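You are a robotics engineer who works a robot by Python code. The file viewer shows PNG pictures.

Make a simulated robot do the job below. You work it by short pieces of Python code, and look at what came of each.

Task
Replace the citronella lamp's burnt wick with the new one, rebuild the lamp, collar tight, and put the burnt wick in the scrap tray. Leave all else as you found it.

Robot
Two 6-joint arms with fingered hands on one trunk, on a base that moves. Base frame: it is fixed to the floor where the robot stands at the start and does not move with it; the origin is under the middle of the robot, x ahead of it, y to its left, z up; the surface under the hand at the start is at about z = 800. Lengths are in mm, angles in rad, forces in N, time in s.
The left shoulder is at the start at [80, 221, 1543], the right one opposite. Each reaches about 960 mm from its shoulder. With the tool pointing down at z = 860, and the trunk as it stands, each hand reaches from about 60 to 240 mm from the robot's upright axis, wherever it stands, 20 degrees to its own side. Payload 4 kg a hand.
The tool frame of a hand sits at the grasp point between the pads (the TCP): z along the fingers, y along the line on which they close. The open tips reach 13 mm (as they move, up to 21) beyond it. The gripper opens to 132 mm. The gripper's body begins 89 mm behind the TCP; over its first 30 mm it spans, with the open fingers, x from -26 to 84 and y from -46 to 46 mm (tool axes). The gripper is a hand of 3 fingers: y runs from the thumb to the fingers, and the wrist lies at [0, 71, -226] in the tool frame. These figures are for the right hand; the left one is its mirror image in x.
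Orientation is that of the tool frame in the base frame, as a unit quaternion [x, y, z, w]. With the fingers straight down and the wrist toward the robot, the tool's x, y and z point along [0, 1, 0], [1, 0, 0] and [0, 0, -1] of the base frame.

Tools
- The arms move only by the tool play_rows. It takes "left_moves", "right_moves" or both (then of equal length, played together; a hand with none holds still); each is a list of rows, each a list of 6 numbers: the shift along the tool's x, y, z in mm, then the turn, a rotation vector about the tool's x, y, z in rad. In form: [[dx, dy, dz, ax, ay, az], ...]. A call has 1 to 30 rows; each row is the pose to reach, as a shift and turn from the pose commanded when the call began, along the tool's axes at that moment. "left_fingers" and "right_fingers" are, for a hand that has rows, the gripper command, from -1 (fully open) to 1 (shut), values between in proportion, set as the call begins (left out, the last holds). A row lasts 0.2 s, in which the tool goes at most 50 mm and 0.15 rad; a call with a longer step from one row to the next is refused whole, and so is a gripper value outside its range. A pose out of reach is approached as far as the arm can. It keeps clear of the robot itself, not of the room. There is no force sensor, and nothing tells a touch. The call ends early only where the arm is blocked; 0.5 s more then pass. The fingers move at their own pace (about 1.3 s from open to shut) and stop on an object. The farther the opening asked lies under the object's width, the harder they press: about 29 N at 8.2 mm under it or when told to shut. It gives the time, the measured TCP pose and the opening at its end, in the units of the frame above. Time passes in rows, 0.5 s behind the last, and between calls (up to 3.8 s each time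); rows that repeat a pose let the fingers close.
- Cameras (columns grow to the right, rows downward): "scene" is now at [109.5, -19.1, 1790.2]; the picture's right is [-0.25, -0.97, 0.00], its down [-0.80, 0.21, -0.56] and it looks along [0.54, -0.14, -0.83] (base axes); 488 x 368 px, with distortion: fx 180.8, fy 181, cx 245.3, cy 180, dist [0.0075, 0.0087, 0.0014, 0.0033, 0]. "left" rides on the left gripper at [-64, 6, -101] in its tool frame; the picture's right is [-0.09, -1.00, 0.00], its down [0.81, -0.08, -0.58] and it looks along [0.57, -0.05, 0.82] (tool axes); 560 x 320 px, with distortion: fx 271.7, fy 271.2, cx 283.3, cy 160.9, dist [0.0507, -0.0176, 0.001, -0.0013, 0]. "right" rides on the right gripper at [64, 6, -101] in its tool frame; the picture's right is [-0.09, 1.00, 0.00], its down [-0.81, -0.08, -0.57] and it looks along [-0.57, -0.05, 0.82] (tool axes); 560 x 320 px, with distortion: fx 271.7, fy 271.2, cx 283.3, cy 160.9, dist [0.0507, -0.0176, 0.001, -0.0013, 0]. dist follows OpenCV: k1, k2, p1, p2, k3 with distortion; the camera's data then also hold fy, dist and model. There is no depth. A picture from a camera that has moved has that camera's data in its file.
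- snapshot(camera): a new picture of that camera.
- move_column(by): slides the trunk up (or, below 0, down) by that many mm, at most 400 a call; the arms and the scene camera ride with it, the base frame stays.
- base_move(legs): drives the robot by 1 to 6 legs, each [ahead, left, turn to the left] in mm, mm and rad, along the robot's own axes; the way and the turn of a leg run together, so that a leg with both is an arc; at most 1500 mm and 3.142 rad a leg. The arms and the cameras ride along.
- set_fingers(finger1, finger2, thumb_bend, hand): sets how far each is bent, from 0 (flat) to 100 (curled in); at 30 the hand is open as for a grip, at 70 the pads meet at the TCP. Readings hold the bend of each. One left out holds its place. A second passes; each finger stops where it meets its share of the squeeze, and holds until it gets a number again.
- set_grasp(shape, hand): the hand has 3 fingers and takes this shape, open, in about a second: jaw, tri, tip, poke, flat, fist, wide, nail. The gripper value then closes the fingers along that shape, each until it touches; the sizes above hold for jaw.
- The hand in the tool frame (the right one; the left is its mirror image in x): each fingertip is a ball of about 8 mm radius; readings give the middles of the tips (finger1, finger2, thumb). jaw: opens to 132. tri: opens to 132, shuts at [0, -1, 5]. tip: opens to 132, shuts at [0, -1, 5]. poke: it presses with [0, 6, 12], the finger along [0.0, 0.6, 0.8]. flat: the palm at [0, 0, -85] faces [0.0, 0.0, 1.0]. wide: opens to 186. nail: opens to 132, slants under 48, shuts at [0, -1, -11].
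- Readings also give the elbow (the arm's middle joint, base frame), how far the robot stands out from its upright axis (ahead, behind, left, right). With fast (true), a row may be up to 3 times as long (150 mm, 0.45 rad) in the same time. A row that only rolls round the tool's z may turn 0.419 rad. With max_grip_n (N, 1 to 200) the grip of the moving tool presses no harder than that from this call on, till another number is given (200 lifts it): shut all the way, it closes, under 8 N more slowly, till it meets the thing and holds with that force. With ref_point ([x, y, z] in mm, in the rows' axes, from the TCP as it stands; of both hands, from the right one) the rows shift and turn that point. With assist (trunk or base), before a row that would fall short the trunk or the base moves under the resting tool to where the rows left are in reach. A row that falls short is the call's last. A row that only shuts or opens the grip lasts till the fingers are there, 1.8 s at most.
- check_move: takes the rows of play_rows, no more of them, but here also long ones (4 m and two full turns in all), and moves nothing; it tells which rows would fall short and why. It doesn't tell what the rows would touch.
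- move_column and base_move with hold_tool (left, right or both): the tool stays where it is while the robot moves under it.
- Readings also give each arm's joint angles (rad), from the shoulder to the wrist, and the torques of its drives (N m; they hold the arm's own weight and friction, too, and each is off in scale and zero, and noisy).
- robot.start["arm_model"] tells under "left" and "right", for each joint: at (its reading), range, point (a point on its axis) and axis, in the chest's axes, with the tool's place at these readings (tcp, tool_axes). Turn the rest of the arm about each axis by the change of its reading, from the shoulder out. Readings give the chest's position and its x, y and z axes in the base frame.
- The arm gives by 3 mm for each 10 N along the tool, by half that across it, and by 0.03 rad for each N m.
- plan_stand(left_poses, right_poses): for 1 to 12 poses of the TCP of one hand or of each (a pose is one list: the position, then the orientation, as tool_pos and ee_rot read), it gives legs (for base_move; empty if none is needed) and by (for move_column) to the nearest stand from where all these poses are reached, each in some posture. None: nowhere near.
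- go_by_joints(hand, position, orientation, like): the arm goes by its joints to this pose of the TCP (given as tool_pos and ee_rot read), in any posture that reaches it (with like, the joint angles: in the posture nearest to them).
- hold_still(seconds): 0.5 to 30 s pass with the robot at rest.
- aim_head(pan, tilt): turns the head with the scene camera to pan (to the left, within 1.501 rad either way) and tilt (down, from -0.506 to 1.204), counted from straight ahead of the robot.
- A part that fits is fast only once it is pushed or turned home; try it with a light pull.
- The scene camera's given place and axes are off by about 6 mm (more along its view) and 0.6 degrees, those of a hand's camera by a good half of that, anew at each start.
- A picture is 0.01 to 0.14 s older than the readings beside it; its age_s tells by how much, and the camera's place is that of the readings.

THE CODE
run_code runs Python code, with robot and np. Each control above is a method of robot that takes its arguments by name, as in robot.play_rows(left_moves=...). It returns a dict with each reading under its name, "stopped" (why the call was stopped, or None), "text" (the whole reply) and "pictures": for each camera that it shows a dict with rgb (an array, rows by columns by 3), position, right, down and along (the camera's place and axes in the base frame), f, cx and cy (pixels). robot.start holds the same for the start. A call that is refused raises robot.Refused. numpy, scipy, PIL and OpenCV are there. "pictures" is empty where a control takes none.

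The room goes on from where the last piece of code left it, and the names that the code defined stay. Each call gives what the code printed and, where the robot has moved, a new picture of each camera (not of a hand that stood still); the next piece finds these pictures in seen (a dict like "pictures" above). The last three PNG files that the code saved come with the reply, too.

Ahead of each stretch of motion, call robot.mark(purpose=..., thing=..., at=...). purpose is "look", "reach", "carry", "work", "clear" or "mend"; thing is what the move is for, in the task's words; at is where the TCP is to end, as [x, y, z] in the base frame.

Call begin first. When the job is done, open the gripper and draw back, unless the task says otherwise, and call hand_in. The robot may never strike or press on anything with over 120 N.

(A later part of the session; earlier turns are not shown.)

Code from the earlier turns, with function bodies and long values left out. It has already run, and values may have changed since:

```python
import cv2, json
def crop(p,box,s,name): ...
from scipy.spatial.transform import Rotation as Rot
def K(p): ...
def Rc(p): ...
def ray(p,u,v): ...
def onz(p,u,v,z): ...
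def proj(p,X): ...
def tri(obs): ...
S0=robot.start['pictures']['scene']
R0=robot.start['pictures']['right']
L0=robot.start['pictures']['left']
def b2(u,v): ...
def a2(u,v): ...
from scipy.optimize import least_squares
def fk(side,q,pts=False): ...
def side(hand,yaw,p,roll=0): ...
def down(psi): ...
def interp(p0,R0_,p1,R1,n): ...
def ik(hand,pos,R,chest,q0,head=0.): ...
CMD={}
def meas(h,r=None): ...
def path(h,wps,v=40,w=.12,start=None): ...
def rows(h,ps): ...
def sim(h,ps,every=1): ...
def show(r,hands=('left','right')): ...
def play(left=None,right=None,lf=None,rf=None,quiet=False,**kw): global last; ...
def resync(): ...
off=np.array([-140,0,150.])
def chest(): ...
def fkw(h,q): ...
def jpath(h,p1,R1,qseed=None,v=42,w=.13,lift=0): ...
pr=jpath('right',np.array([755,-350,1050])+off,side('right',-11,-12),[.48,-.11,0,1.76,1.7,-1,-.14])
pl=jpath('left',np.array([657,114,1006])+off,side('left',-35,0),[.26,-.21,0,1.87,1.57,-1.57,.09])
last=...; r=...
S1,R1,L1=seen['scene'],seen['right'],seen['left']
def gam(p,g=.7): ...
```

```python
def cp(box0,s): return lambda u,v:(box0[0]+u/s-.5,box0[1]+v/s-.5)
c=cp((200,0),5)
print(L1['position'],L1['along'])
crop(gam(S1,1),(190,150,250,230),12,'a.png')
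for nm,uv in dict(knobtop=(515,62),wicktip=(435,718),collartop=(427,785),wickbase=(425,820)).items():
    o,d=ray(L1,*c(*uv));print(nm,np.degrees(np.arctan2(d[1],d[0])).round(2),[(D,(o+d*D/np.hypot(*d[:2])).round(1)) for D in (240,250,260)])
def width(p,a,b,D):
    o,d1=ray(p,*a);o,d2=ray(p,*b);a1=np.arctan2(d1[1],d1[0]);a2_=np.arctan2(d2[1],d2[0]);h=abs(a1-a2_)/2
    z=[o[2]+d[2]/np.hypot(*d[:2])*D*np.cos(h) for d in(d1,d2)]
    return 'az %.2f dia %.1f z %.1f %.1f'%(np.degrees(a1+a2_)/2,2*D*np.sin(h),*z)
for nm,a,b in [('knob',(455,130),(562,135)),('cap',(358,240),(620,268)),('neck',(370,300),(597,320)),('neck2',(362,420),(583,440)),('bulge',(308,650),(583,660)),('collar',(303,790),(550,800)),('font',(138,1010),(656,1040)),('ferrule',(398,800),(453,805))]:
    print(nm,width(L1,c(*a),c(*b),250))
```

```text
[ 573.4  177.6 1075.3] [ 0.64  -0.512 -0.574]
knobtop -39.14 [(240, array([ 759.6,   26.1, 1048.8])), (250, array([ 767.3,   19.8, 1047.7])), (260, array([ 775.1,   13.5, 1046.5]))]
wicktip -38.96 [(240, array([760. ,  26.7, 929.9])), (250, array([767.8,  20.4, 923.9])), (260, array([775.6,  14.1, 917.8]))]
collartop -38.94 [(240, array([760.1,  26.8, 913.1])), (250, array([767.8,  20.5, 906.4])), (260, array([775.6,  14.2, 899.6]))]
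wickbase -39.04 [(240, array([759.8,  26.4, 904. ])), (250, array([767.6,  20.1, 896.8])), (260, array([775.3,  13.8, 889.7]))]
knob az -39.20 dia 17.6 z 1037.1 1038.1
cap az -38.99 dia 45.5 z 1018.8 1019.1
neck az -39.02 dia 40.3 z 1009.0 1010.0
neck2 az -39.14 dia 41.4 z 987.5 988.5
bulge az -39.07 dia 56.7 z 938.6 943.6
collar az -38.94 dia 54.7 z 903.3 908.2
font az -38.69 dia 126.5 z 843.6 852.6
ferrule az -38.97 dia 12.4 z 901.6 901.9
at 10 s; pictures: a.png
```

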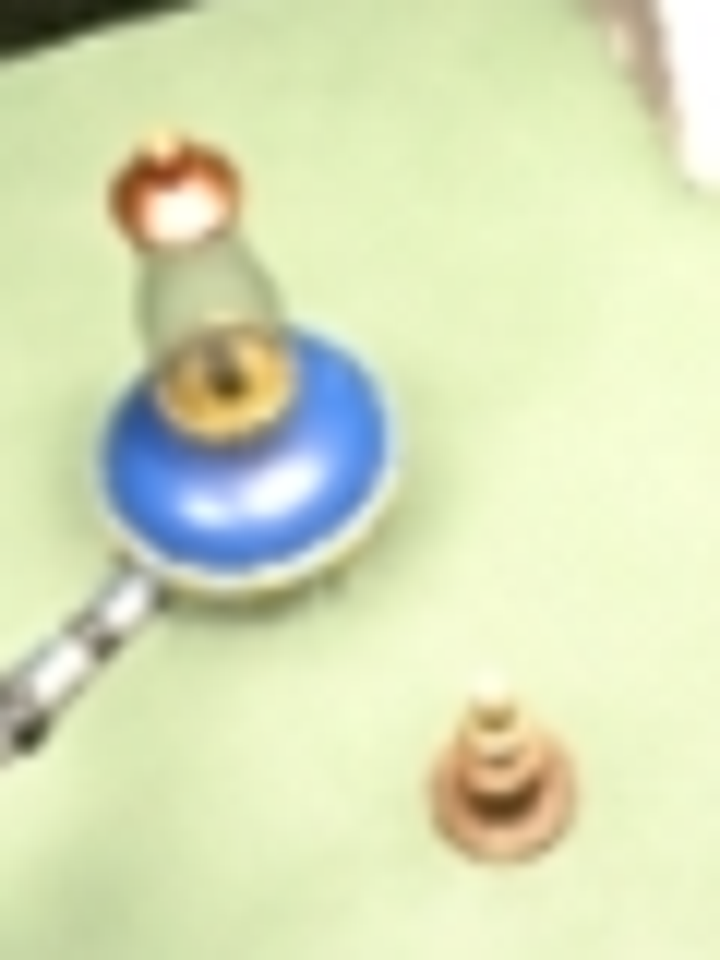

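```python
s=cp((190,150),12)
print(tri([(L1,*c(427,785)),(S1,*s(225,385)),(S0,*b2(290,333))]))
print(tri([(L1,*c(490,245)),(S1,*s(177,197)),(S0,*b2(251,172))]))
print('holder',onz(S1,*s(503,793),806),onz(S0,*b2(517,665),806),[onz(S1,*s(489,688),z) for z in (860,880,900)])
print('card corner',tri([(L1,*c(710,682)),(S1,246,164)]))
crop(gam(L1),(370,230,450,320),8,'a.png')
LX=np.array([768.,21.])
pr=path('right',[([*LX,1110],down(-110))],v=38,w=.13);sim('right',pr)
print(np.array([np.r_[p,p-75*R[:,1],p+75*R[:,1]] for p,R in pr]).round())
print(robot.check_move(right_moves=rows('right',pr))['text'])
```

```text
(array([756.767,  31.595, 918.794]), [array([-1.4, -1.7]), array([-0.1,  0.4]), array([ 0.3, -0. ])])
(array([ 766.981,   28.013, 1025.188]), [array([-6. , -5.8]), array([0.3, 0.4]), array([0.7, 0.5])])
holder [609.404 -43.787 806.   ] [609.401 -41.071 806.   ] [array([630.522, -46.193, 860.   ]), array([620.642, -45.499, 880.   ]), array([610.762, -44.805, 900.   ])]
card corner (array([ 877.355, -193.139,  829.351]), [array([-3., -4.]), array([0.7, 1.5])])
right 14 rows err 0.0 maxstep 0.32 end [-0.32  0.73  0.    1.58  0.54 -1.79  2.51] 
   min [-0.32 -0.16  0.    1.58  0.38 -1.79  0.14] max [ 0.4   0.73  0.    2.21  1.51 -0.84  2.51]
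[[ 753. -324. 1058.  768. -251. 1058.  738. -398. 1057.]
 [ 754. -298. 1062.  770. -224. 1063.  738. -371. 1060.]
 [ 756. -271. 1066.  772. -198. 1068.  739. -344. 1064.]
 [ 757. -244. 1070.  774. -172. 1072.  739. -317. 1067.]
 [ 758. -218. 1074.  776. -145. 1076.  739. -291. 1071.]
 [ 759. -191. 1078.  778. -119. 1081.  740. -264. 1075.]
 [ 760. -165. 1082.  780.  -93. 1085.  740. -237. 1079.]
 [ 761. -138. 1086.  782.  -66. 1089.  740. -210. 1083.]
 [ 762. -112. 1090.  784.  -40. 1092.  740. -183. 1087.]
 [ 763.  -85. 1094.  786.  -14. 1096.  741. -157. 1092.]
 [ 765.  -59. 1098.  788.   13. 1100.  741. -130. 1096.]
 [ 766.  -32. 1102.  790.   39. 1103.  741. -103. 1101.]
 [ 767.   -6. 1106.  792.   65. 1107.  742.  -76. 1105.]
 [ 768.   21. 1110.  794.   91. 1110.  742.  -49. 1110.]]
every row is in reach
right fingertips at the last pose, as now bent (base frame): [[753.0, -53.0, 1103.0], [731.0, -45.0, 1103.0], [793.0, 91.0, 1104.0]]
at 10 s; pictures: scene, a.png
```

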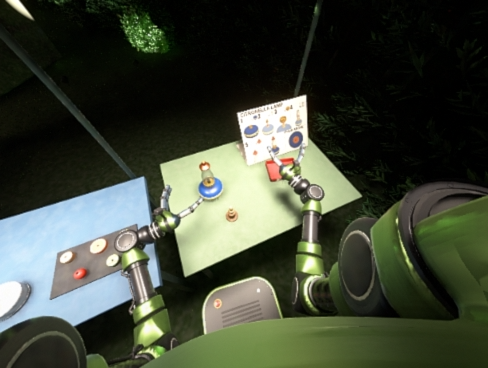

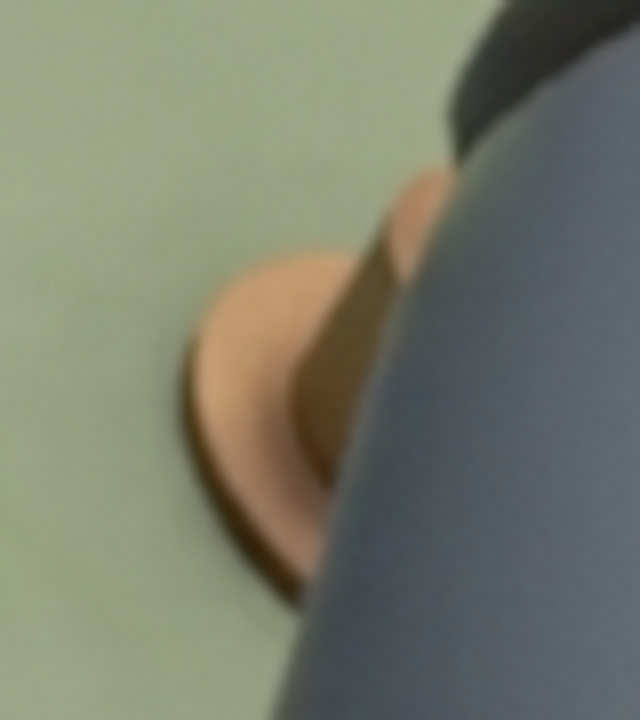

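```python
def gv(w): return float(np.clip(1-w/66.,-1,1))
robot.mark(purpose='reach',thing='the chimney with its cap',at=[764,25,995])
pr=path('right',[([764,25,1105],down(-110))],v=38,w=.13)
r=play(right=pr,rf=gv(85));print(r['right_fingertips'])
```

```text
t 13.9 stopped None
right [ 764.6   25.  1103.5] dp [ 0.6  0.  -1.5] dr [-0.004 -0.001  0.001] w 84.4 bend [44.0, 44.0, 44.0] 
  q [-0.332, 0.691, 0.0, 1.614, 0.534, -1.787, 2.508] tq [0.18, 19.27, -0.29, 5.87, 0.4, 0.39, -0.11]
[[12.1, 50.1, 4.9], [-12.0, 50.3, 4.3], [-0.3, -52.0, 3.8]]
at 14 s; pictures: scene, right
```

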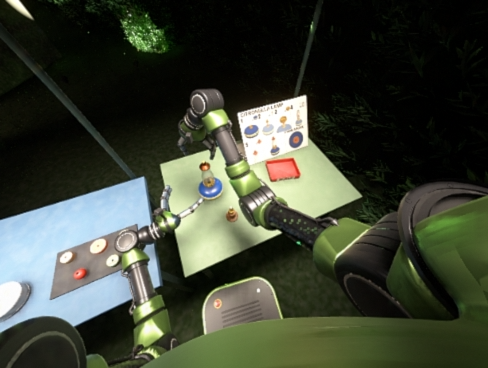

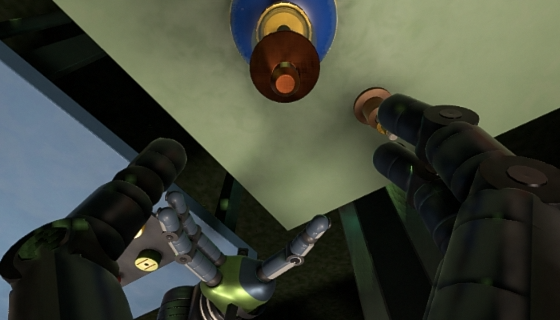

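```python
R2=seen['right'];S2=seen['scene']
def snap(cam): return robot.snapshot(camera=cam)['pictures'][cam]
L2=snap('left');print(L2['position'],L1['position'],R2['position'],R2['along'])
crop(gam(R2,.6),(220,0,350,115),8,'a.png')
crop(gam(R2,.6),(140,75,420,280),4,'b.png')
crop(gam(L2,.7),(220,0,360,200),6,'c.png')
```

```text
[ 574.4  178.7 1073.5] [ 573.4  177.6 1075.3] [ 823.7   -4.4 1204.7] [-0.52   0.242 -0.819]
at 14 s; pictures: a.png, b.png, c.png
```

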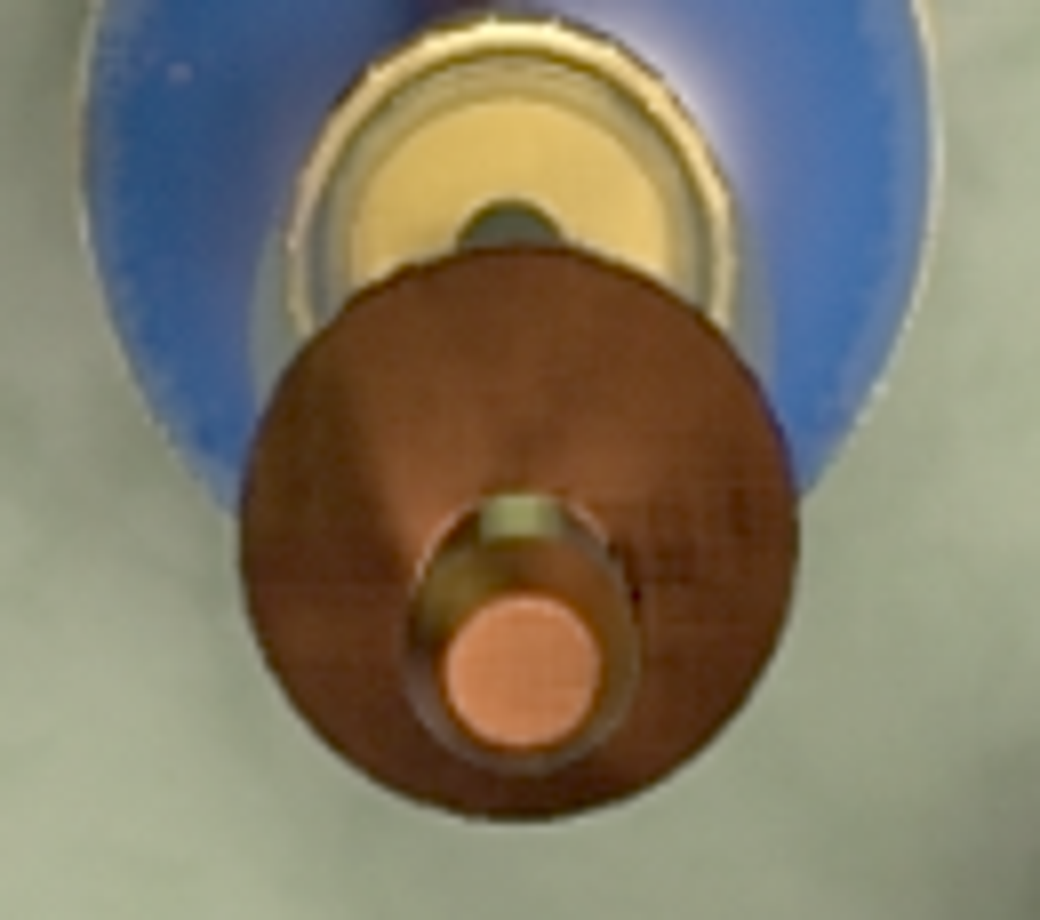

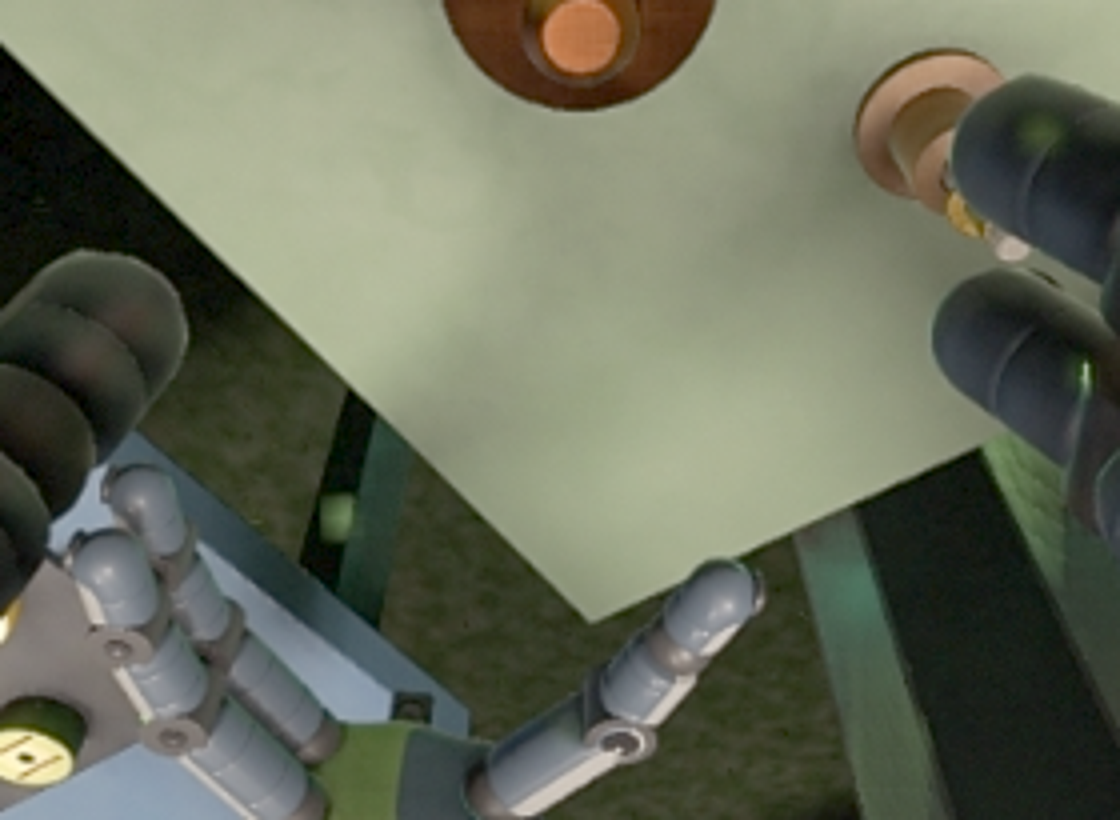

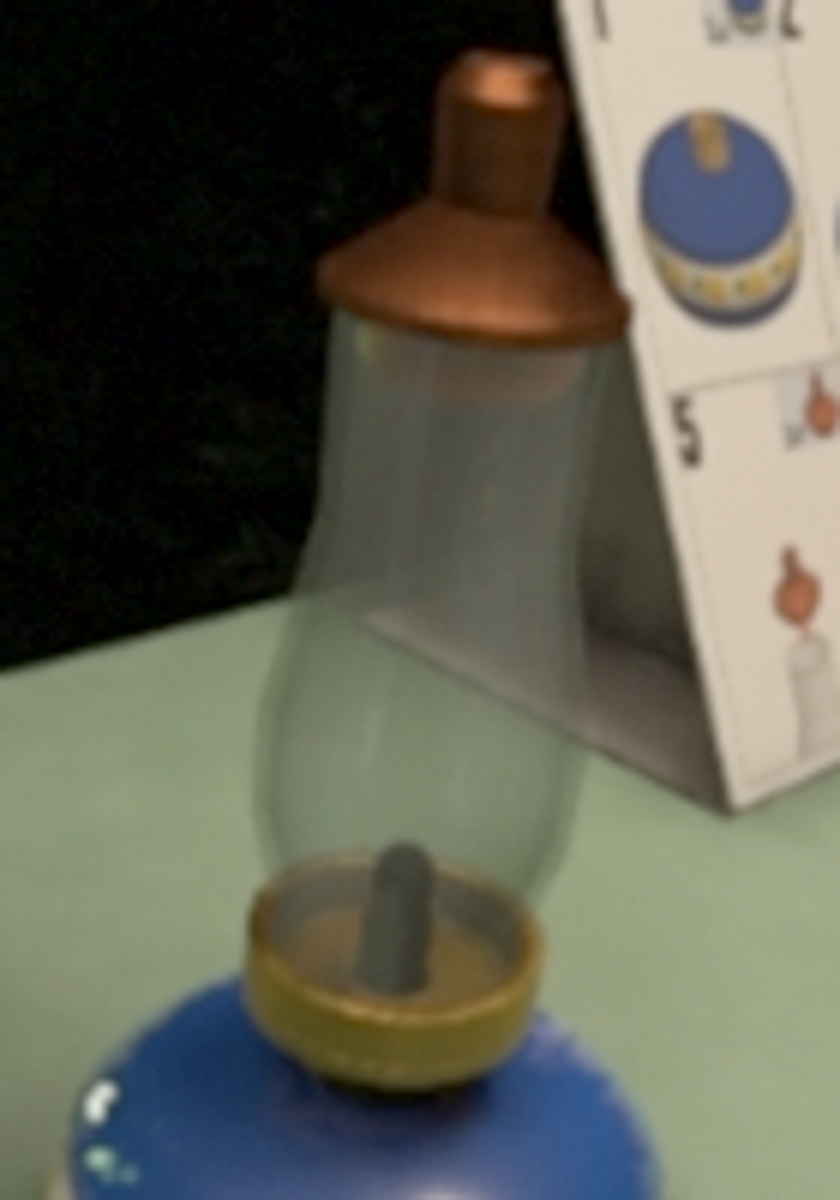

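```python
a=cp((220,0),8);b=cp((140,75),4);c=cp((220,0),6)
print('knob',tri([(R2,*a(521,671)),(L2,*c(503,58))]))
def circ(obs,x0,fix={}):
    names=['x','y','z','r'];free=[i for i in range(4) if names[i] not in fix]
    def full(v):
        x=np.array(x0,float);x[free]=v
        for k in fix:x[names.index(k)]=fix[k]
        return x
    def f(v):
        x=full(v);out=[];t=np.linspace(0,2*np.pi,361)
        for p,pts in obs:
            C=proj(p,np.c_[x[0]+x[3]*np.cos(t),x[1]+x[3]*np.sin(t),np.full(361,x[2])])
            for q in pts:
                A=C[:-1];B=C[1:]-A;s=np.clip(((q-A)*B).sum(1)/(B*B).sum(1),0,1);D=q-A-s[:,None]*B;i=np.argmin((D*D).sum(1))
                out.append((B[i,0]*D[i,1]-B[i,1]*D[i,0])/np.linalg.norm(B[i]))
        return np.array(out)
    s=least_squares(f,np.array(x0,float)[free]);return full(s.x).round(2),round(float(np.sqrt(np.mean(s.fun**2))),2)
A=lambda f,l:[np.array(f(*q)) for q in l]
print('cap',circ([(R2,A(a,[(239,540),(801,540),(520,822),(520,243),(320,337),(720,330),(320,740),(722,740)])),(L2,A(c,[(316,280),(631,308),(480,337),(390,325),(570,340)]))],[765,25,1020,23]))
print('collar',circ([(R2,A(a,[(284,255),(739,260),(510,14),(350,90),(672,90)])),(L2,A(c,[(248,930),(544,945),(395,1022),(290,990),(500,1000),(320,865)]))],[765,25,907,27]))
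def tips(h,r=None):
    r=r or last;p,R=meas(h,r);return p+np.array(r[h+'_fingertips'])@R.T
print('right tips px',(proj(R2,tips('right'))-[140,75]+.5)*4)
print('left tips px',(proj(R2,tips('left'))-[140,75]+.5)*4)
print('table corner',tri([(R2,*b(592,624)),(S2,184.5,276.5)]),onz(R2,*b(592,624),800))
print('holder',onz(R2,*b(940,122),805),'newtip',[onz(R2,*b(1012,245),z) for z in (880,890,900)])
```

```text
knob (array([ 773.637,   17.228, 1047.654]), [array([0.7, 0.2]), array([-0.6, -0. ])])
cap (array([ 773.04,   17.6 , 1017.22,   23.81]), 0.31)
collar (array([774.46,  17.37, 902.94,  28.2 ]), 0.43)
right tips px [[1021.912  151.888]
 [ 995.37   341.678]
 [ 111.555  327.961]]
left tips px [[109.598 546.198]
 [140.794 480.783]
 [715.509 583.89 ]]
table corner (array([398.183, 191.476, 806.085]), [array([-3.1,  1.3]), array([ 1.9, -0.1])]) [392.669 186.501 800.   ]
holder [605.616 -60.873 805.   ] newtip [array([591.802, -61.109, 880.   ]), array([598.944, -59.362, 890.   ]), array([606.086, -57.616, 900.   ])]
at 14 s; pictures: none, as the robot has not moved
```

```python
LX=np.array([773.5,17.5])
robot.mark(purpose='reach',thing='the chimney with its cap',at=[*LX,997])
r=play(right=path('right',[([773,17.7,1070],None,20),([773,17.7,997.5],None,20)]),rf=gv(70));print(r['right_fingertips'])
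L3=snap('left');R3=snap('right')
crop(gam(L3,.7),(200,0,400,200),5,'c.png');crop(gam(R3,.6),(130,0,450,320),3,'a.png')
```

```text
t 16.4 stopped None
right [771.6  17.4 996.5] dp [-1.4 -0.3 -1. ] dr [-0.004 -0.001  0.001] w 70.0 bend [49.0, 49.0, 49.0] 
  q [-0.312, 0.56, 0.0, 1.496, 0.529, -1.578, 2.367] tq [1.02, 19.7, -0.79, 7.69, 0.5, 0.16, 0.02]
[[12.0, 43.3, 4.3], [-11.8, 42.7, 5.1], [-0.5, -43.7, 4.5]]
at 16 s; pictures: scene, right, c.png, a.png
```

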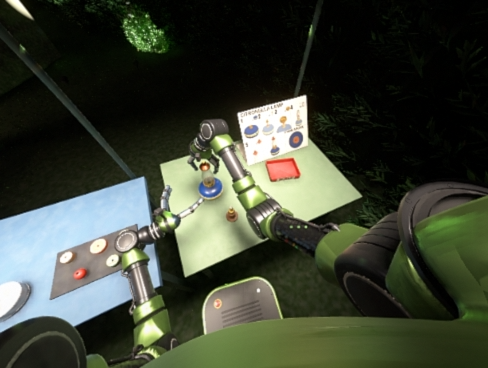

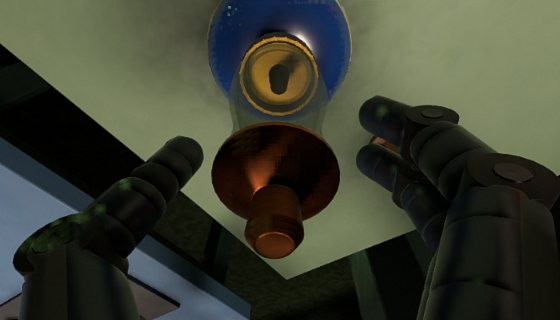

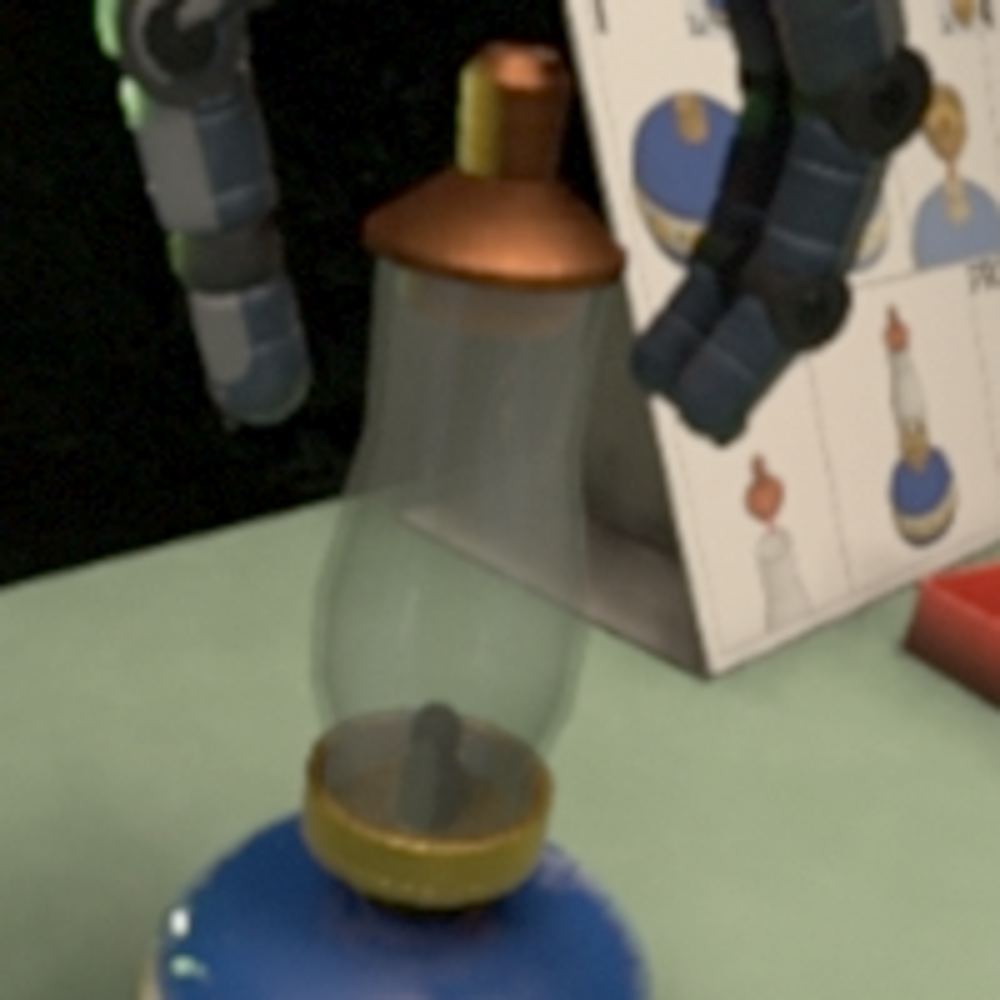

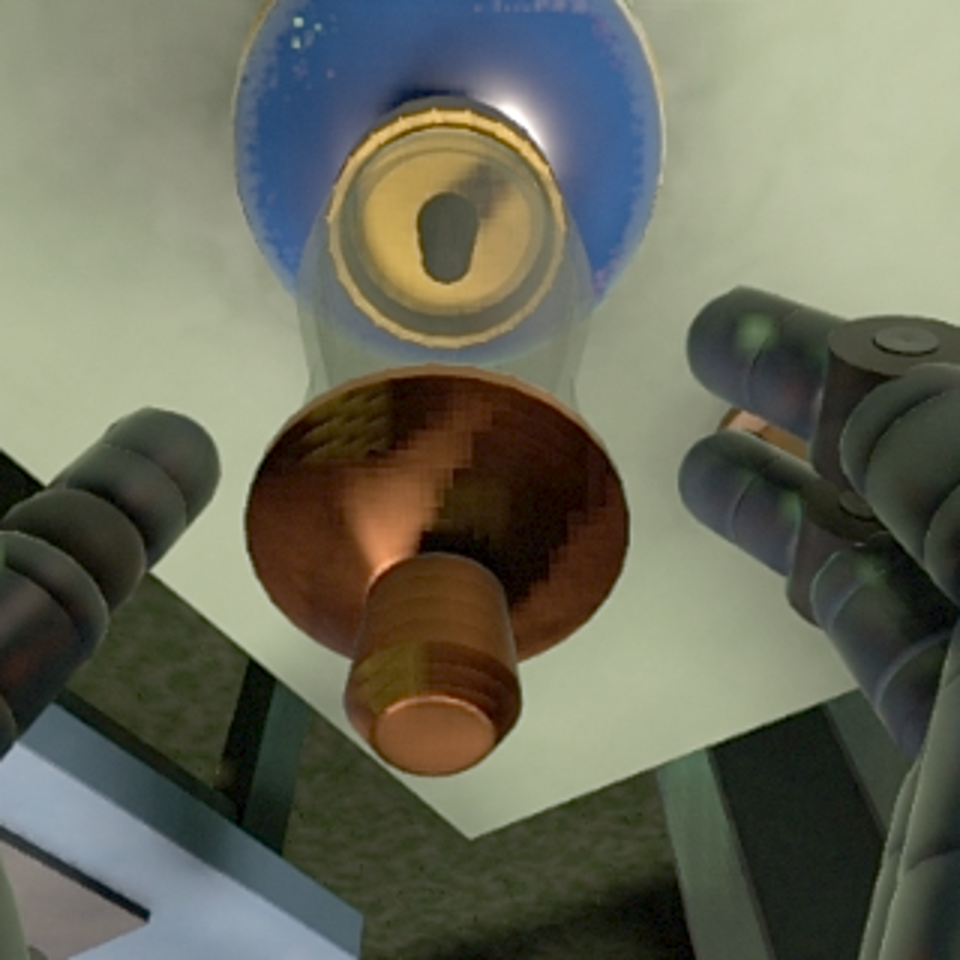

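```python
a3=cp((130,0),3);c3=cp((200,0),5)
capR3=A(a3,[(245,520),(630,522),(440,366),(300,405),(580,410),(300,627),(575,628)])
colR3=A(a3,[(327,228),(568,228),(447,109),(447,349),(360,145),(535,145),(362,312),(533,312)])
capR2=A(a,[(239,540),(801,540),(520,822),(520,243),(320,337),(720,330),(320,740),(722,740)]);capL2=A(c,[(316,280),(631,308),(480,337),(390,325),(570,340)])
print('cap R2R3',circ([(R2,capR2),(R3,capR3)],[773,17,1017,23]),'R3L2',circ([(L2,capL2),(R3,capR3)],[773,17,1017,23]))
print('col R3',circ([(R3,colR3)],[773,17,903,28],{'r':28.2}))
print('knob',tri([(R2,*a(521,671)),(R3,*a3(434,735))]),tri([(L2,*c(503,58)),(R3,*a3(434,735))]))
print('tips in L',(proj(L3,tips('right'))-[200,0]+.5)*5,'in R',(proj(R3,tips('right'))-[130,0]+.5)*3)
print(tips('right'))
for l,r_ in [((672,360),(738,342)),((715,400),(725,478)),((262,380),(168,460))]: print(tri([(L3,*c3(*l)),(R3,*a3(*r_))]))
```

```text
cap R2R3 (array([ 772.41,   18.02, 1014.56,   24.27]), 0.54) R3L2 (array([ 774.07,   17.11, 1016.93,   23.6 ]), 0.62)
col R3 (array([773.59,  17.3 , 903.75,  28.2 ]), 0.24)
knob (array([ 773.026,   17.745, 1045.13 ]), [array([0.3, 0. ]), array([-0.7, -0. ])]) (array([ 775.146,   15.962, 1047.4  ]), [array([-0.5,  0. ]), array([1.5, 0.5])])
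tips in L [[669.018 369.224]
 [715.574 414.718]
 [250.907 391.694]] in R [[752.803 347.357]
 [729.955 485.313]
 [160.596 470.858]]
[[768.132 -27.416 992.388]
 [745.962 -18.745 991.522]
 [786.027  58.635 991.842]]
(array([769.178, -26.808, 993.52 ]), [array([-1.5,  0.5]), array([3.6, 1.5])])
(array([748.159, -18.955, 993.275]), [array([-1. ,  0.3]), array([1.9, 0.9])])
(array([787.668,  55.526, 993.141]), [array([-0. , -0.1]), array([0.1, 0. ])])
at 16 s; pictures: none, as the robot has not moved
```

```python
def here(h,d=(0,0,0),n=1): return [(CMD[h][0]+np.array(d,float),CMD[h][1])]*n
r=play(right=here('right',(1.2,0,0),5),rf=1,max_grip_n=12);print(r['right_fingertips'])
G_chim=(CMD['right'],meas('right'));R4=r['pictures']['right'];L4=snap('left')
robot.mark(purpose='carry',thing='the chimney with its cap',at=[773,17,1005])
r=play(right=path('right',[(CMD['right'][0]+[0,0,7],None,2.5)]));print(r['right_fingertips'])
R5=r['pictures']['right'];L5=snap('left')
def pair(ps,box,s,name,g=.7):
    im=np.hstack([gam(p,g)[box[1]:box[3],box[0]:box[2]] for p in ps]);crop(im,(0,0,im.shape[1],im.shape[0]),s,name)
pair([L4,L5],(210,0,370,260),4,'c.png');pair([R4,R5],(170,0,400,280),3,'a.png',.6)
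```

```text
t 18.0 stopped None
right [773.4  15.8 995.2] dp [-0.8 -1.9 -2.3] dr [-0.004 -0.001  0.001] w 35.2 bend [59.0, 59.0, 59.0] 
  q [-0.312, 0.564, 0.0, 1.491, 0.529, -1.578, 2.367] tq [0.72, 18.13, -0.28, 7.65, 0.45, 0.48, 0.0]
[[11.3, 24.5, 4.6], [-11.2, 26.0, 5.3], [0.1, -28.0, 4.9]]
Traceback (most recent call last):
  File "code17", line 4, in <module>
    G_chim=(CMD['right'],meas('right'));R4=r['pictures']['right'];L4=snap('left')
                                           ~~~~~~~~~~~~~^^^^^^^^^
KeyError: 'right'
at 18 s; pictures: scene, right
```

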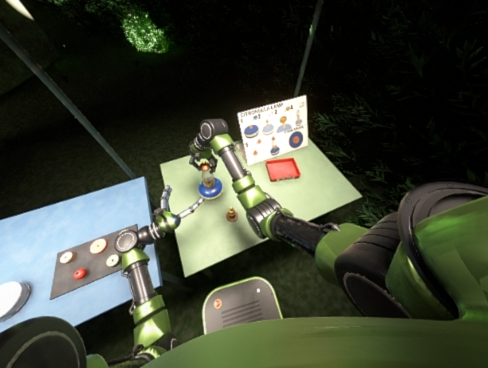

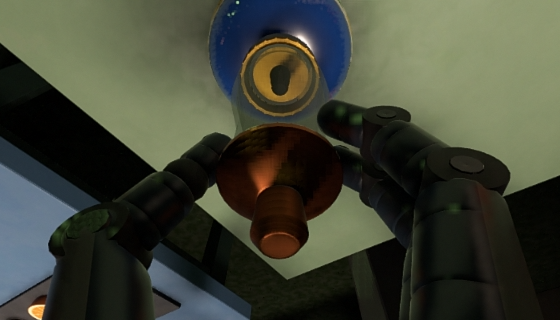

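```python
R4=seen['right'];L4=snap('left')
robot.mark(purpose='carry',thing='the chimney with its cap',at=[773,17,1005])
r=play(right=path('right',[(CMD['right'][0]+[0,0,7],None,2.5)]));print(r['right_fingertips'])
R5=snap('right');L5=snap('left')
def pair(ps,box,s,name,g=.7):
    im=np.hstack([gam(p,g)[box[1]:box[3],box[0]:box[2]] for p in ps]);crop(im,(0,0,im.shape[1],im.shape[0]),s,name)
pair([L4,L5],(210,0,370,260),4,'c.png');pair([R4,R5],(170,0,400,280),3,'a.png',.6)
```

```text
t 19.3 stopped None
right [ 774.5   16.8 1000.8] dp [ 0.3 -0.9 -3.7] dr [-0.004 -0.001  0.001] w 35.3 bend [59.0, 59.0, 60.0] 
  q [-0.314, 0.571, 0.0, 1.497, 0.527, -1.588, 2.374] tq [1.14, 20.25, -0.16, 8.7, 0.57, 0.44, -0.01]
[[11.9, 25.9, 5.4], [-11.2, 26.0, 5.3], [0.0, -25.5, 4.2]]
at 19 s; pictures: scene, right, c.png, a.png
```

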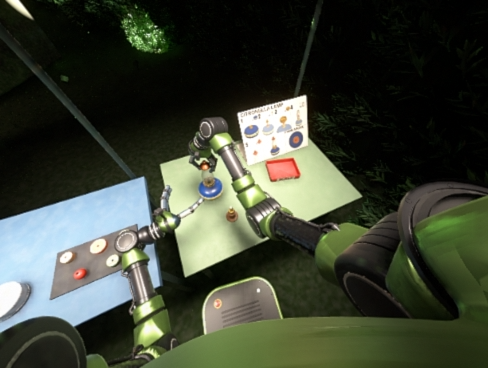

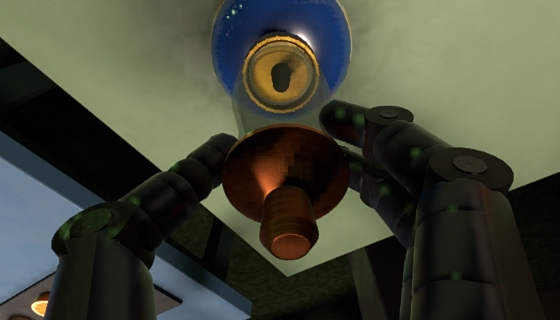

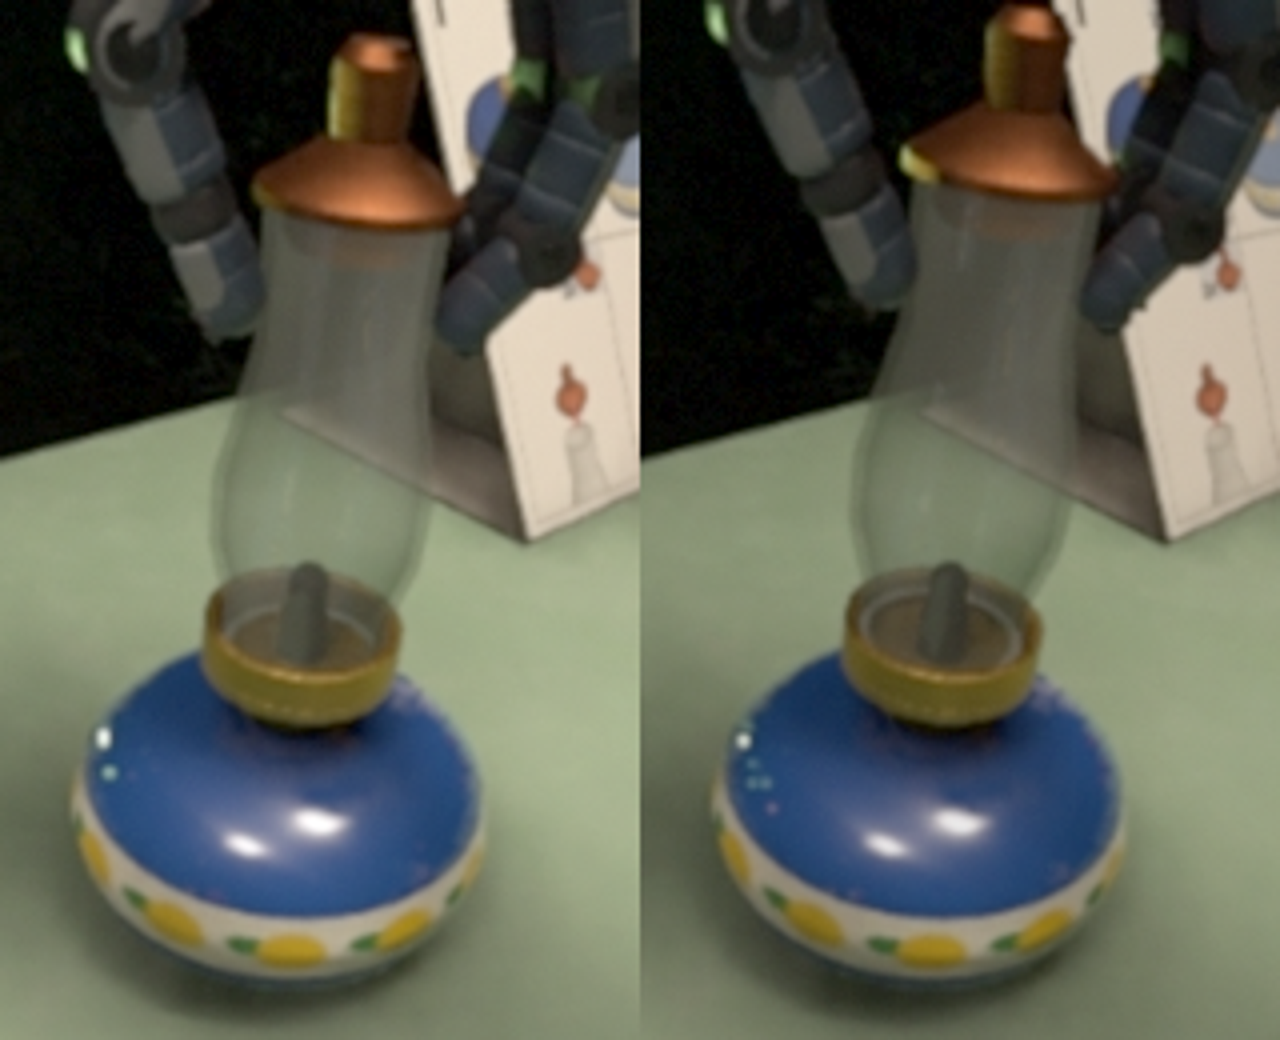

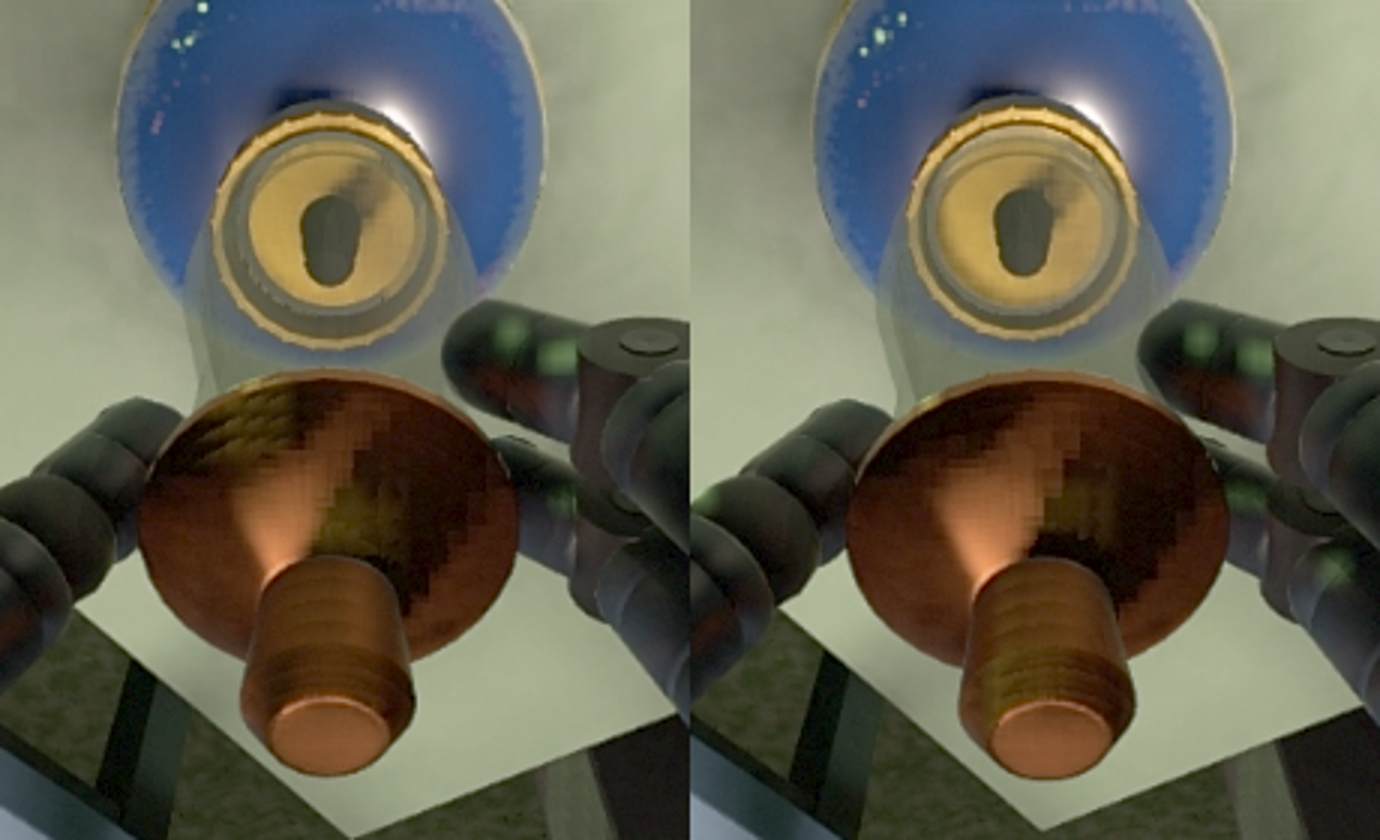

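```python
crop(gam(L5,.7),(250,130,320,190),14,'a.png')
print('corner',tri([(R2,*b(592,624)),(R3,*a3(471,839))]))
crop(gam(L5,.7),(320,90,500,160),7,'b.png')
crop(gam(R0,.7),(360,85,560,250),5,'c.png')
```

```text
corner (array([389.996, 187.723, 797.475]), [array([-0., -0.]), array([ 0., -0.])])
at 19 s; pictures: a.png, b.png, c.png
```

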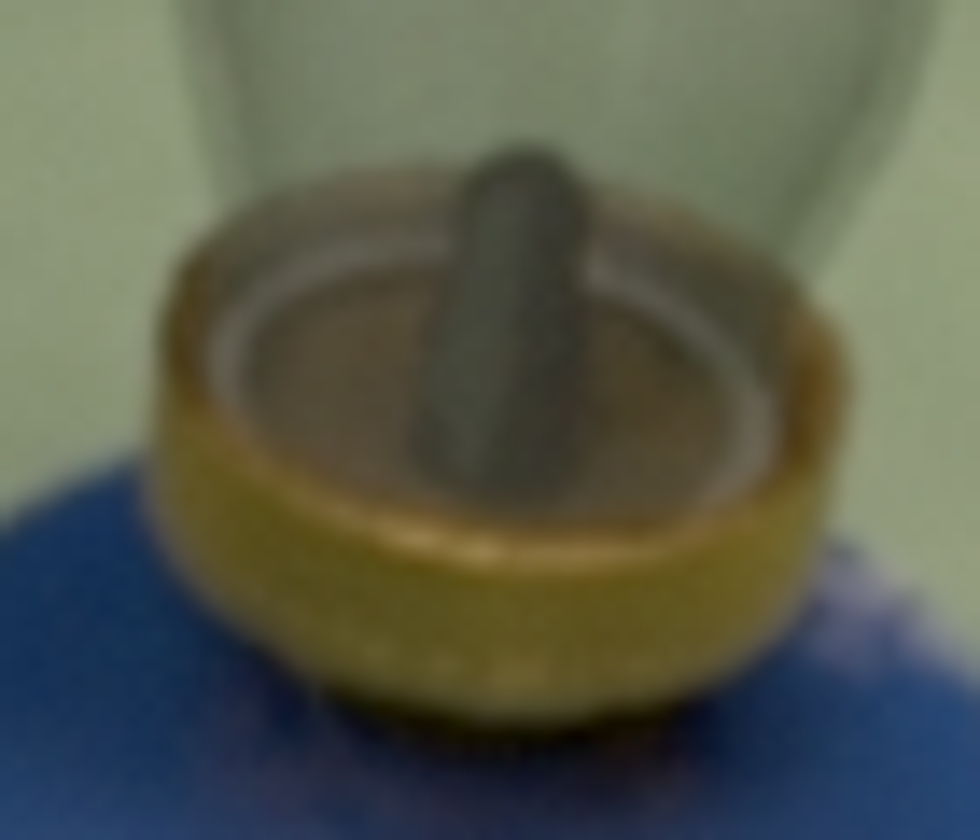

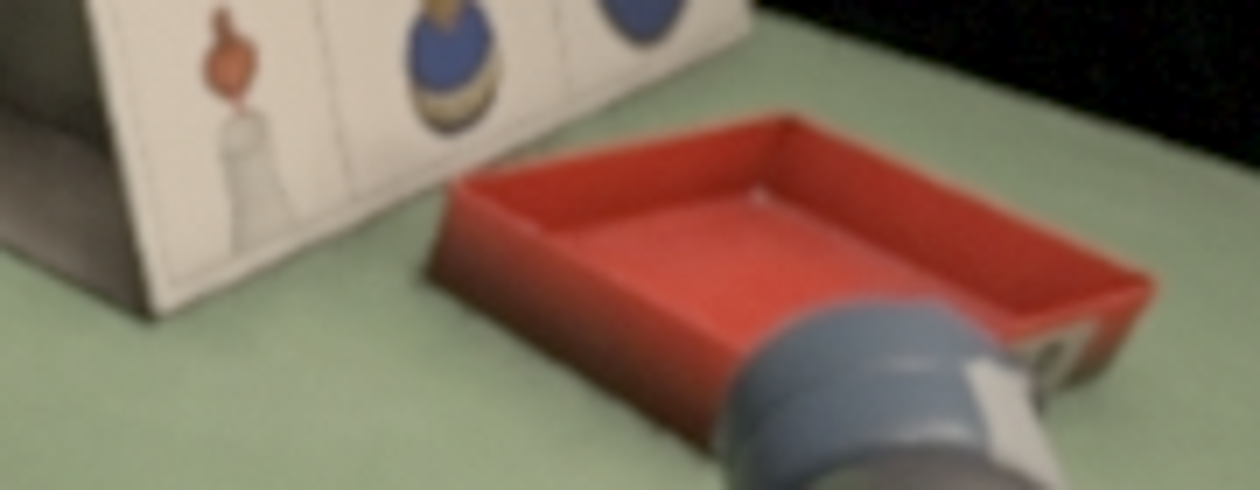

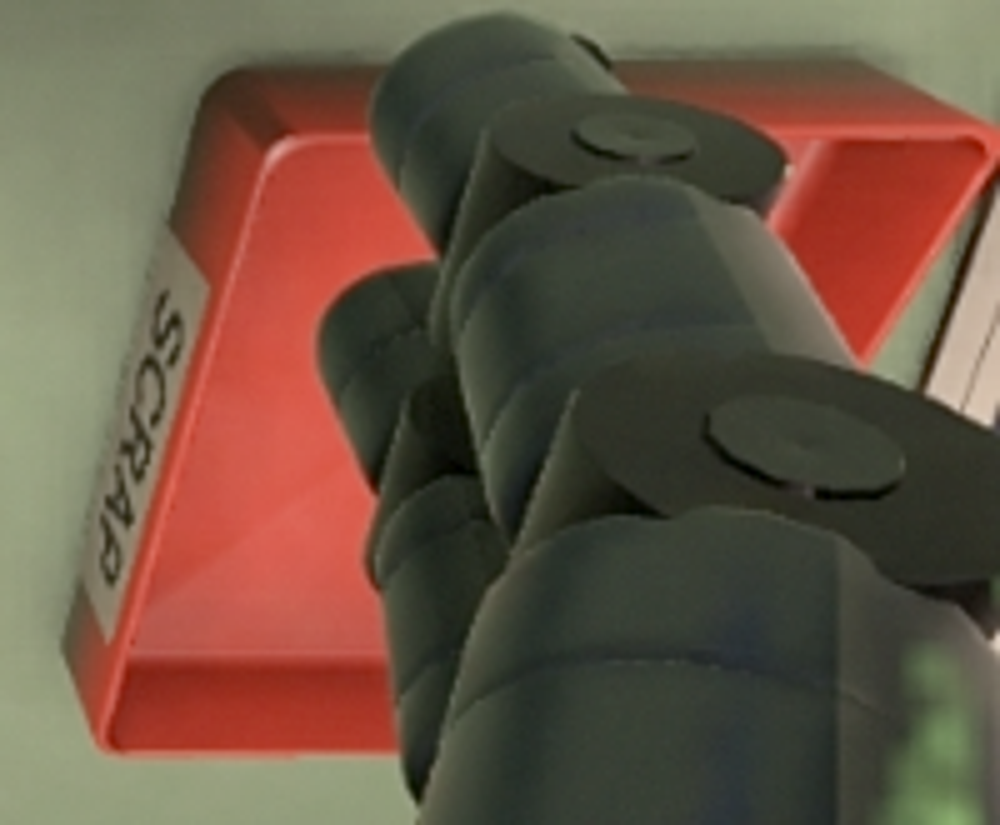

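```python
f=cp((250,130),14);g_=cp((320,90),7);h_=cp((360,85),5);k=cp((150,150),5)
print('foot',circ([(L5,A(f,[(222,355),(262,290),(370,247),(610,272),(715,330),(762,425)]))],[773.5,17.5,897,21],{'x':774,'y':17.3}))
print('collar top',circ([(L5,A(f,[(165,320),(848,380),(400,545),(530,568),(680,550),(330,180)]))],[773.5,17.5,903,28],{'x':774,'y':17.3}))
print('tray FL bottom',tri([(L5,*g_(423,272)),(R0,*h_(868,60))]))
print('tray FL top',tri([(L5,*g_(452,182)),(R0,*h_(1000,135)),(R1,*k(532,752))]))
print('tray FR top',tri([(L5,*g_(790,113)),(R1,*k(1240,652))]))
print('tray NR top',tri([(L5,*g_(1156,283)),(R0,*h_(103,752))]))
print('tray NR bot',tri([(L5,*g_(1118,365)),(R0,*h_(62,655))]))
print('tray NL top',onz(R0,*h_(272,135),835))
for D in [(427,460)]:
    o,d=ray(L5,*f(497,455));print('ferrule base',o+d*np.hypot(*(LX-o[:2]))/np.hypot(*d[:2]))
    o,d=ray(L5,*f(525,185));print('tip',o+d*np.hypot(*(LX-o[:2]))/np.hypot(*d[:2]))
```

```text
foot (array([774.  ,  17.3 , 899.81,  22.25]), 0.65)
collar top (array([774.  ,  17.3 , 903.22,  28.1 ]), 0.29)
tray FL bottom (array([ 871.171, -319.006,  806.583]), [array([0.9, 1.5]), array([5.3, 0.2])])
tray FL top (array([ 870.818, -319.891,  836.368]), [array([1.4, 1.9]), array([ 3.9, -0.9]), array([-0.1, -2.9])])
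tray FR top (array([ 857.187, -481.039,  836.679]), [array([0.9, 1.2]), array([-1.6, -3.1])])
tray NR top (array([ 736.334, -480.551,  832.192]), [array([1.8, 1. ]), array([ 3.1, -0.1])])
tray NR bot (array([ 730.836, -468.254,  809.974]), [array([1.8, 0.9]), array([ 2.9, -0.2])])
tray NL top [ 742.971 -309.035  835.   ]
ferrule base [773.486  17.483 893.567]
tip [773.646  17.681 919.6  ]
at 19 s; pictures: none, as the robot has not moved
```

```python
e=cp((370,230),8)
crop(gam(R2,.6),(345,80,405,145),14,'a.png')
print('top',circ([(L1,A(e,[(195,380),(230,283),(320,248),(215,465),(260,535),(305,585)])),(R2,A(b,[(860,130),(885,80),(945,54),(995,70),(875,175),(905,195)]))],[606,-60,806,32]))
print('bot',circ([(L1,A(e,[(179,400),(208,505),(298,608),(250,565)])),(R2,A(b,[(852,130),(880,74),(945,46)]))],[606,-60,800,32]))
# table's left edge from L0, R2, R3
def edge_pts(p,p0,p1,n=14,rad=5):
    G=cv2.GaussianBlur(p['rgb'].astype(float).mean(2),(0,0),.7);from scipy.ndimage import map_coordinates
    p0=np.array(p0,float);p1=np.array(p1,float);d=(p1-p0)/np.linalg.norm(p1-p0);nn=np.array([-d[1],d[0]]);out=[]
    for s in np.linspace(0,1,n):
        t=np.arange(-rad,rad,.1);P=p0+(p1-p0)*s+t[:,None]*nn;v=map_coordinates(G,[P[:,1],P[:,0]],order=3);out.append(P[np.argmax(abs(np.gradient(v)))])
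    return out
E=[(L0,edge_pts(L0,(20,54),(520,27))),(R2,edge_pts(R2,(70,15),(280,224)))]
for z in (794,800,806):
    print(z,[np.polyval(np.polyfit(*np.array([onz(p,*q,z)[:2] for q in pts]).T,1),[450,650,850]).round(1) for p,pts in E])
```

```text
top (array([608.54, -57.39, 812.36,  29.31]), 0.47)
bot (array([608.62, -57.28, 807.07,  29.71]), 0.21)
794 [array([197.4, 226.2, 255.1]), array([199.9, 232.3, 264.7])]
800 [array([196.1, 225. , 253.8]), array([196. , 228.4, 260.8])]
806 [array([194.9, 223.7, 252.5]), array([192.2, 224.6, 257. ])]
at 19 s; pictures: a.png
```

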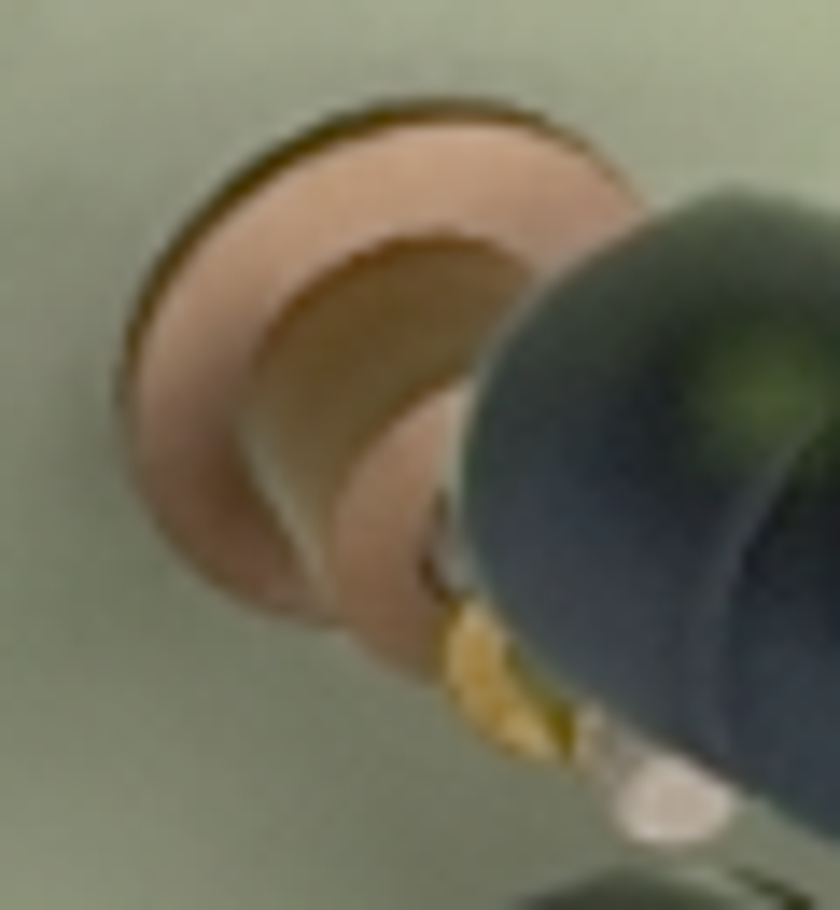

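```python
def smooth(h,pts,Rs=None,v=35,w=.12,rad=25,v0=None,v1=None):
    """polyline with rounded corners, eased at both ends; orientation blended along it"""
    P=[CMD[h][0]]+[np.array(p,float) for p in pts];D=[P[0]]
    for i in range(1,len(P)-1):
        a_,b_=P[i-1]-P[i],P[i+1]-P[i];r_=min(rad,np.linalg.norm(a_)*.5,np.linalg.norm(b_)*.5)
        A_=P[i]+a_/np.linalg.norm(a_)*r_;B_=P[i]+b_/np.linalg.norm(b_)*r_
        D+=[(1-t)**2*A_+2*t*(1-t)*P[i]+t*t*B_ for t in np.linspace(0,1,9)]
    D.append(P[-1]);D=np.array(D);S=np.r_[0,np.cumsum(np.linalg.norm(np.diff(D,axis=0),axis=1))];L=S[-1]
    Ra=CMD[h][1];Rb,s0,s1=Rs if Rs is not None else (Ra,0,1)
    rv=Rot.from_matrix(Ra.T@Rb).as_rotvec();ang=np.linalg.norm(rv);v0=v0 or v*.4;v1=v1 or v*.25
    s=0;ss=[]
    while s<L:
        vv=min(v,v0+.6*s,v1+.35*(L-s))
        if ang>1e-6 and s0*L-v<=s<=s1*L: vv=min(vv,w*(s1-s0)*L/ang)
        s+=vv;ss.append(s)
    ss=np.array(ss)*L/ss[-1]
    return [(np.array([np.interp(s,S,D[:,i]) for i in range(3)]),Ra@Rot.from_rotvec(rv*np.clip((s/L-s0)/(s1-s0),0,1)).as_matrix()) for s in ss]
CH=np.array([605.,-270.]);chim_at_lamp=np.array([774.2,17.7,997.5])
pr=smooth('right',[[774.2,17.7,1058],[715,-80,1050],[*CH,965],[*CH,916]],v=32,v0=9,v1=5,rad=22);sim('right',pr)
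print(robot.check_move(right_moves=rows('right',pr))['text'])
robot.mark(purpose='carry',thing='the chimney with its cap',at=[*CH,909])
r=play(right=pr);R6=snap('right');L6=snap('left')
crop(gam(L6,.7),(220,120,360,260),7,'c.png')
```

```text
right 18 rows err 0.0 maxstep 0.1 end [ 0.31  0.06  0.    1.99  0.75 -1.91  1.92] 
   min [-0.31  0.06  0.    1.49  0.53 -2.    1.92] max [ 0.31  0.64  0.    2.07  0.78 -1.61  2.43]
every row is in reach
right fingertips at the last pose, as now bent (base frame): [[607.0, -299.0, 909.0], [584.0, -291.0, 909.0], [613.0, -247.0, 910.0]]
t 23.5 stopped None
right [ 604.9 -270.7  913.2] dp [-0.1 -0.7 -2.8] dr [-0.004  0.001  0.001] w 35.1 bend [60.0, 59.0, 60.0] 
  q [0.312, 0.042, 0.0, 1.991, 0.742, -1.897, 1.904] tq [0.52, 9.68, -0.14, 7.59, 0.64, 0.25, 0.02]
at 24 s; pictures: scene, right, c.png
```

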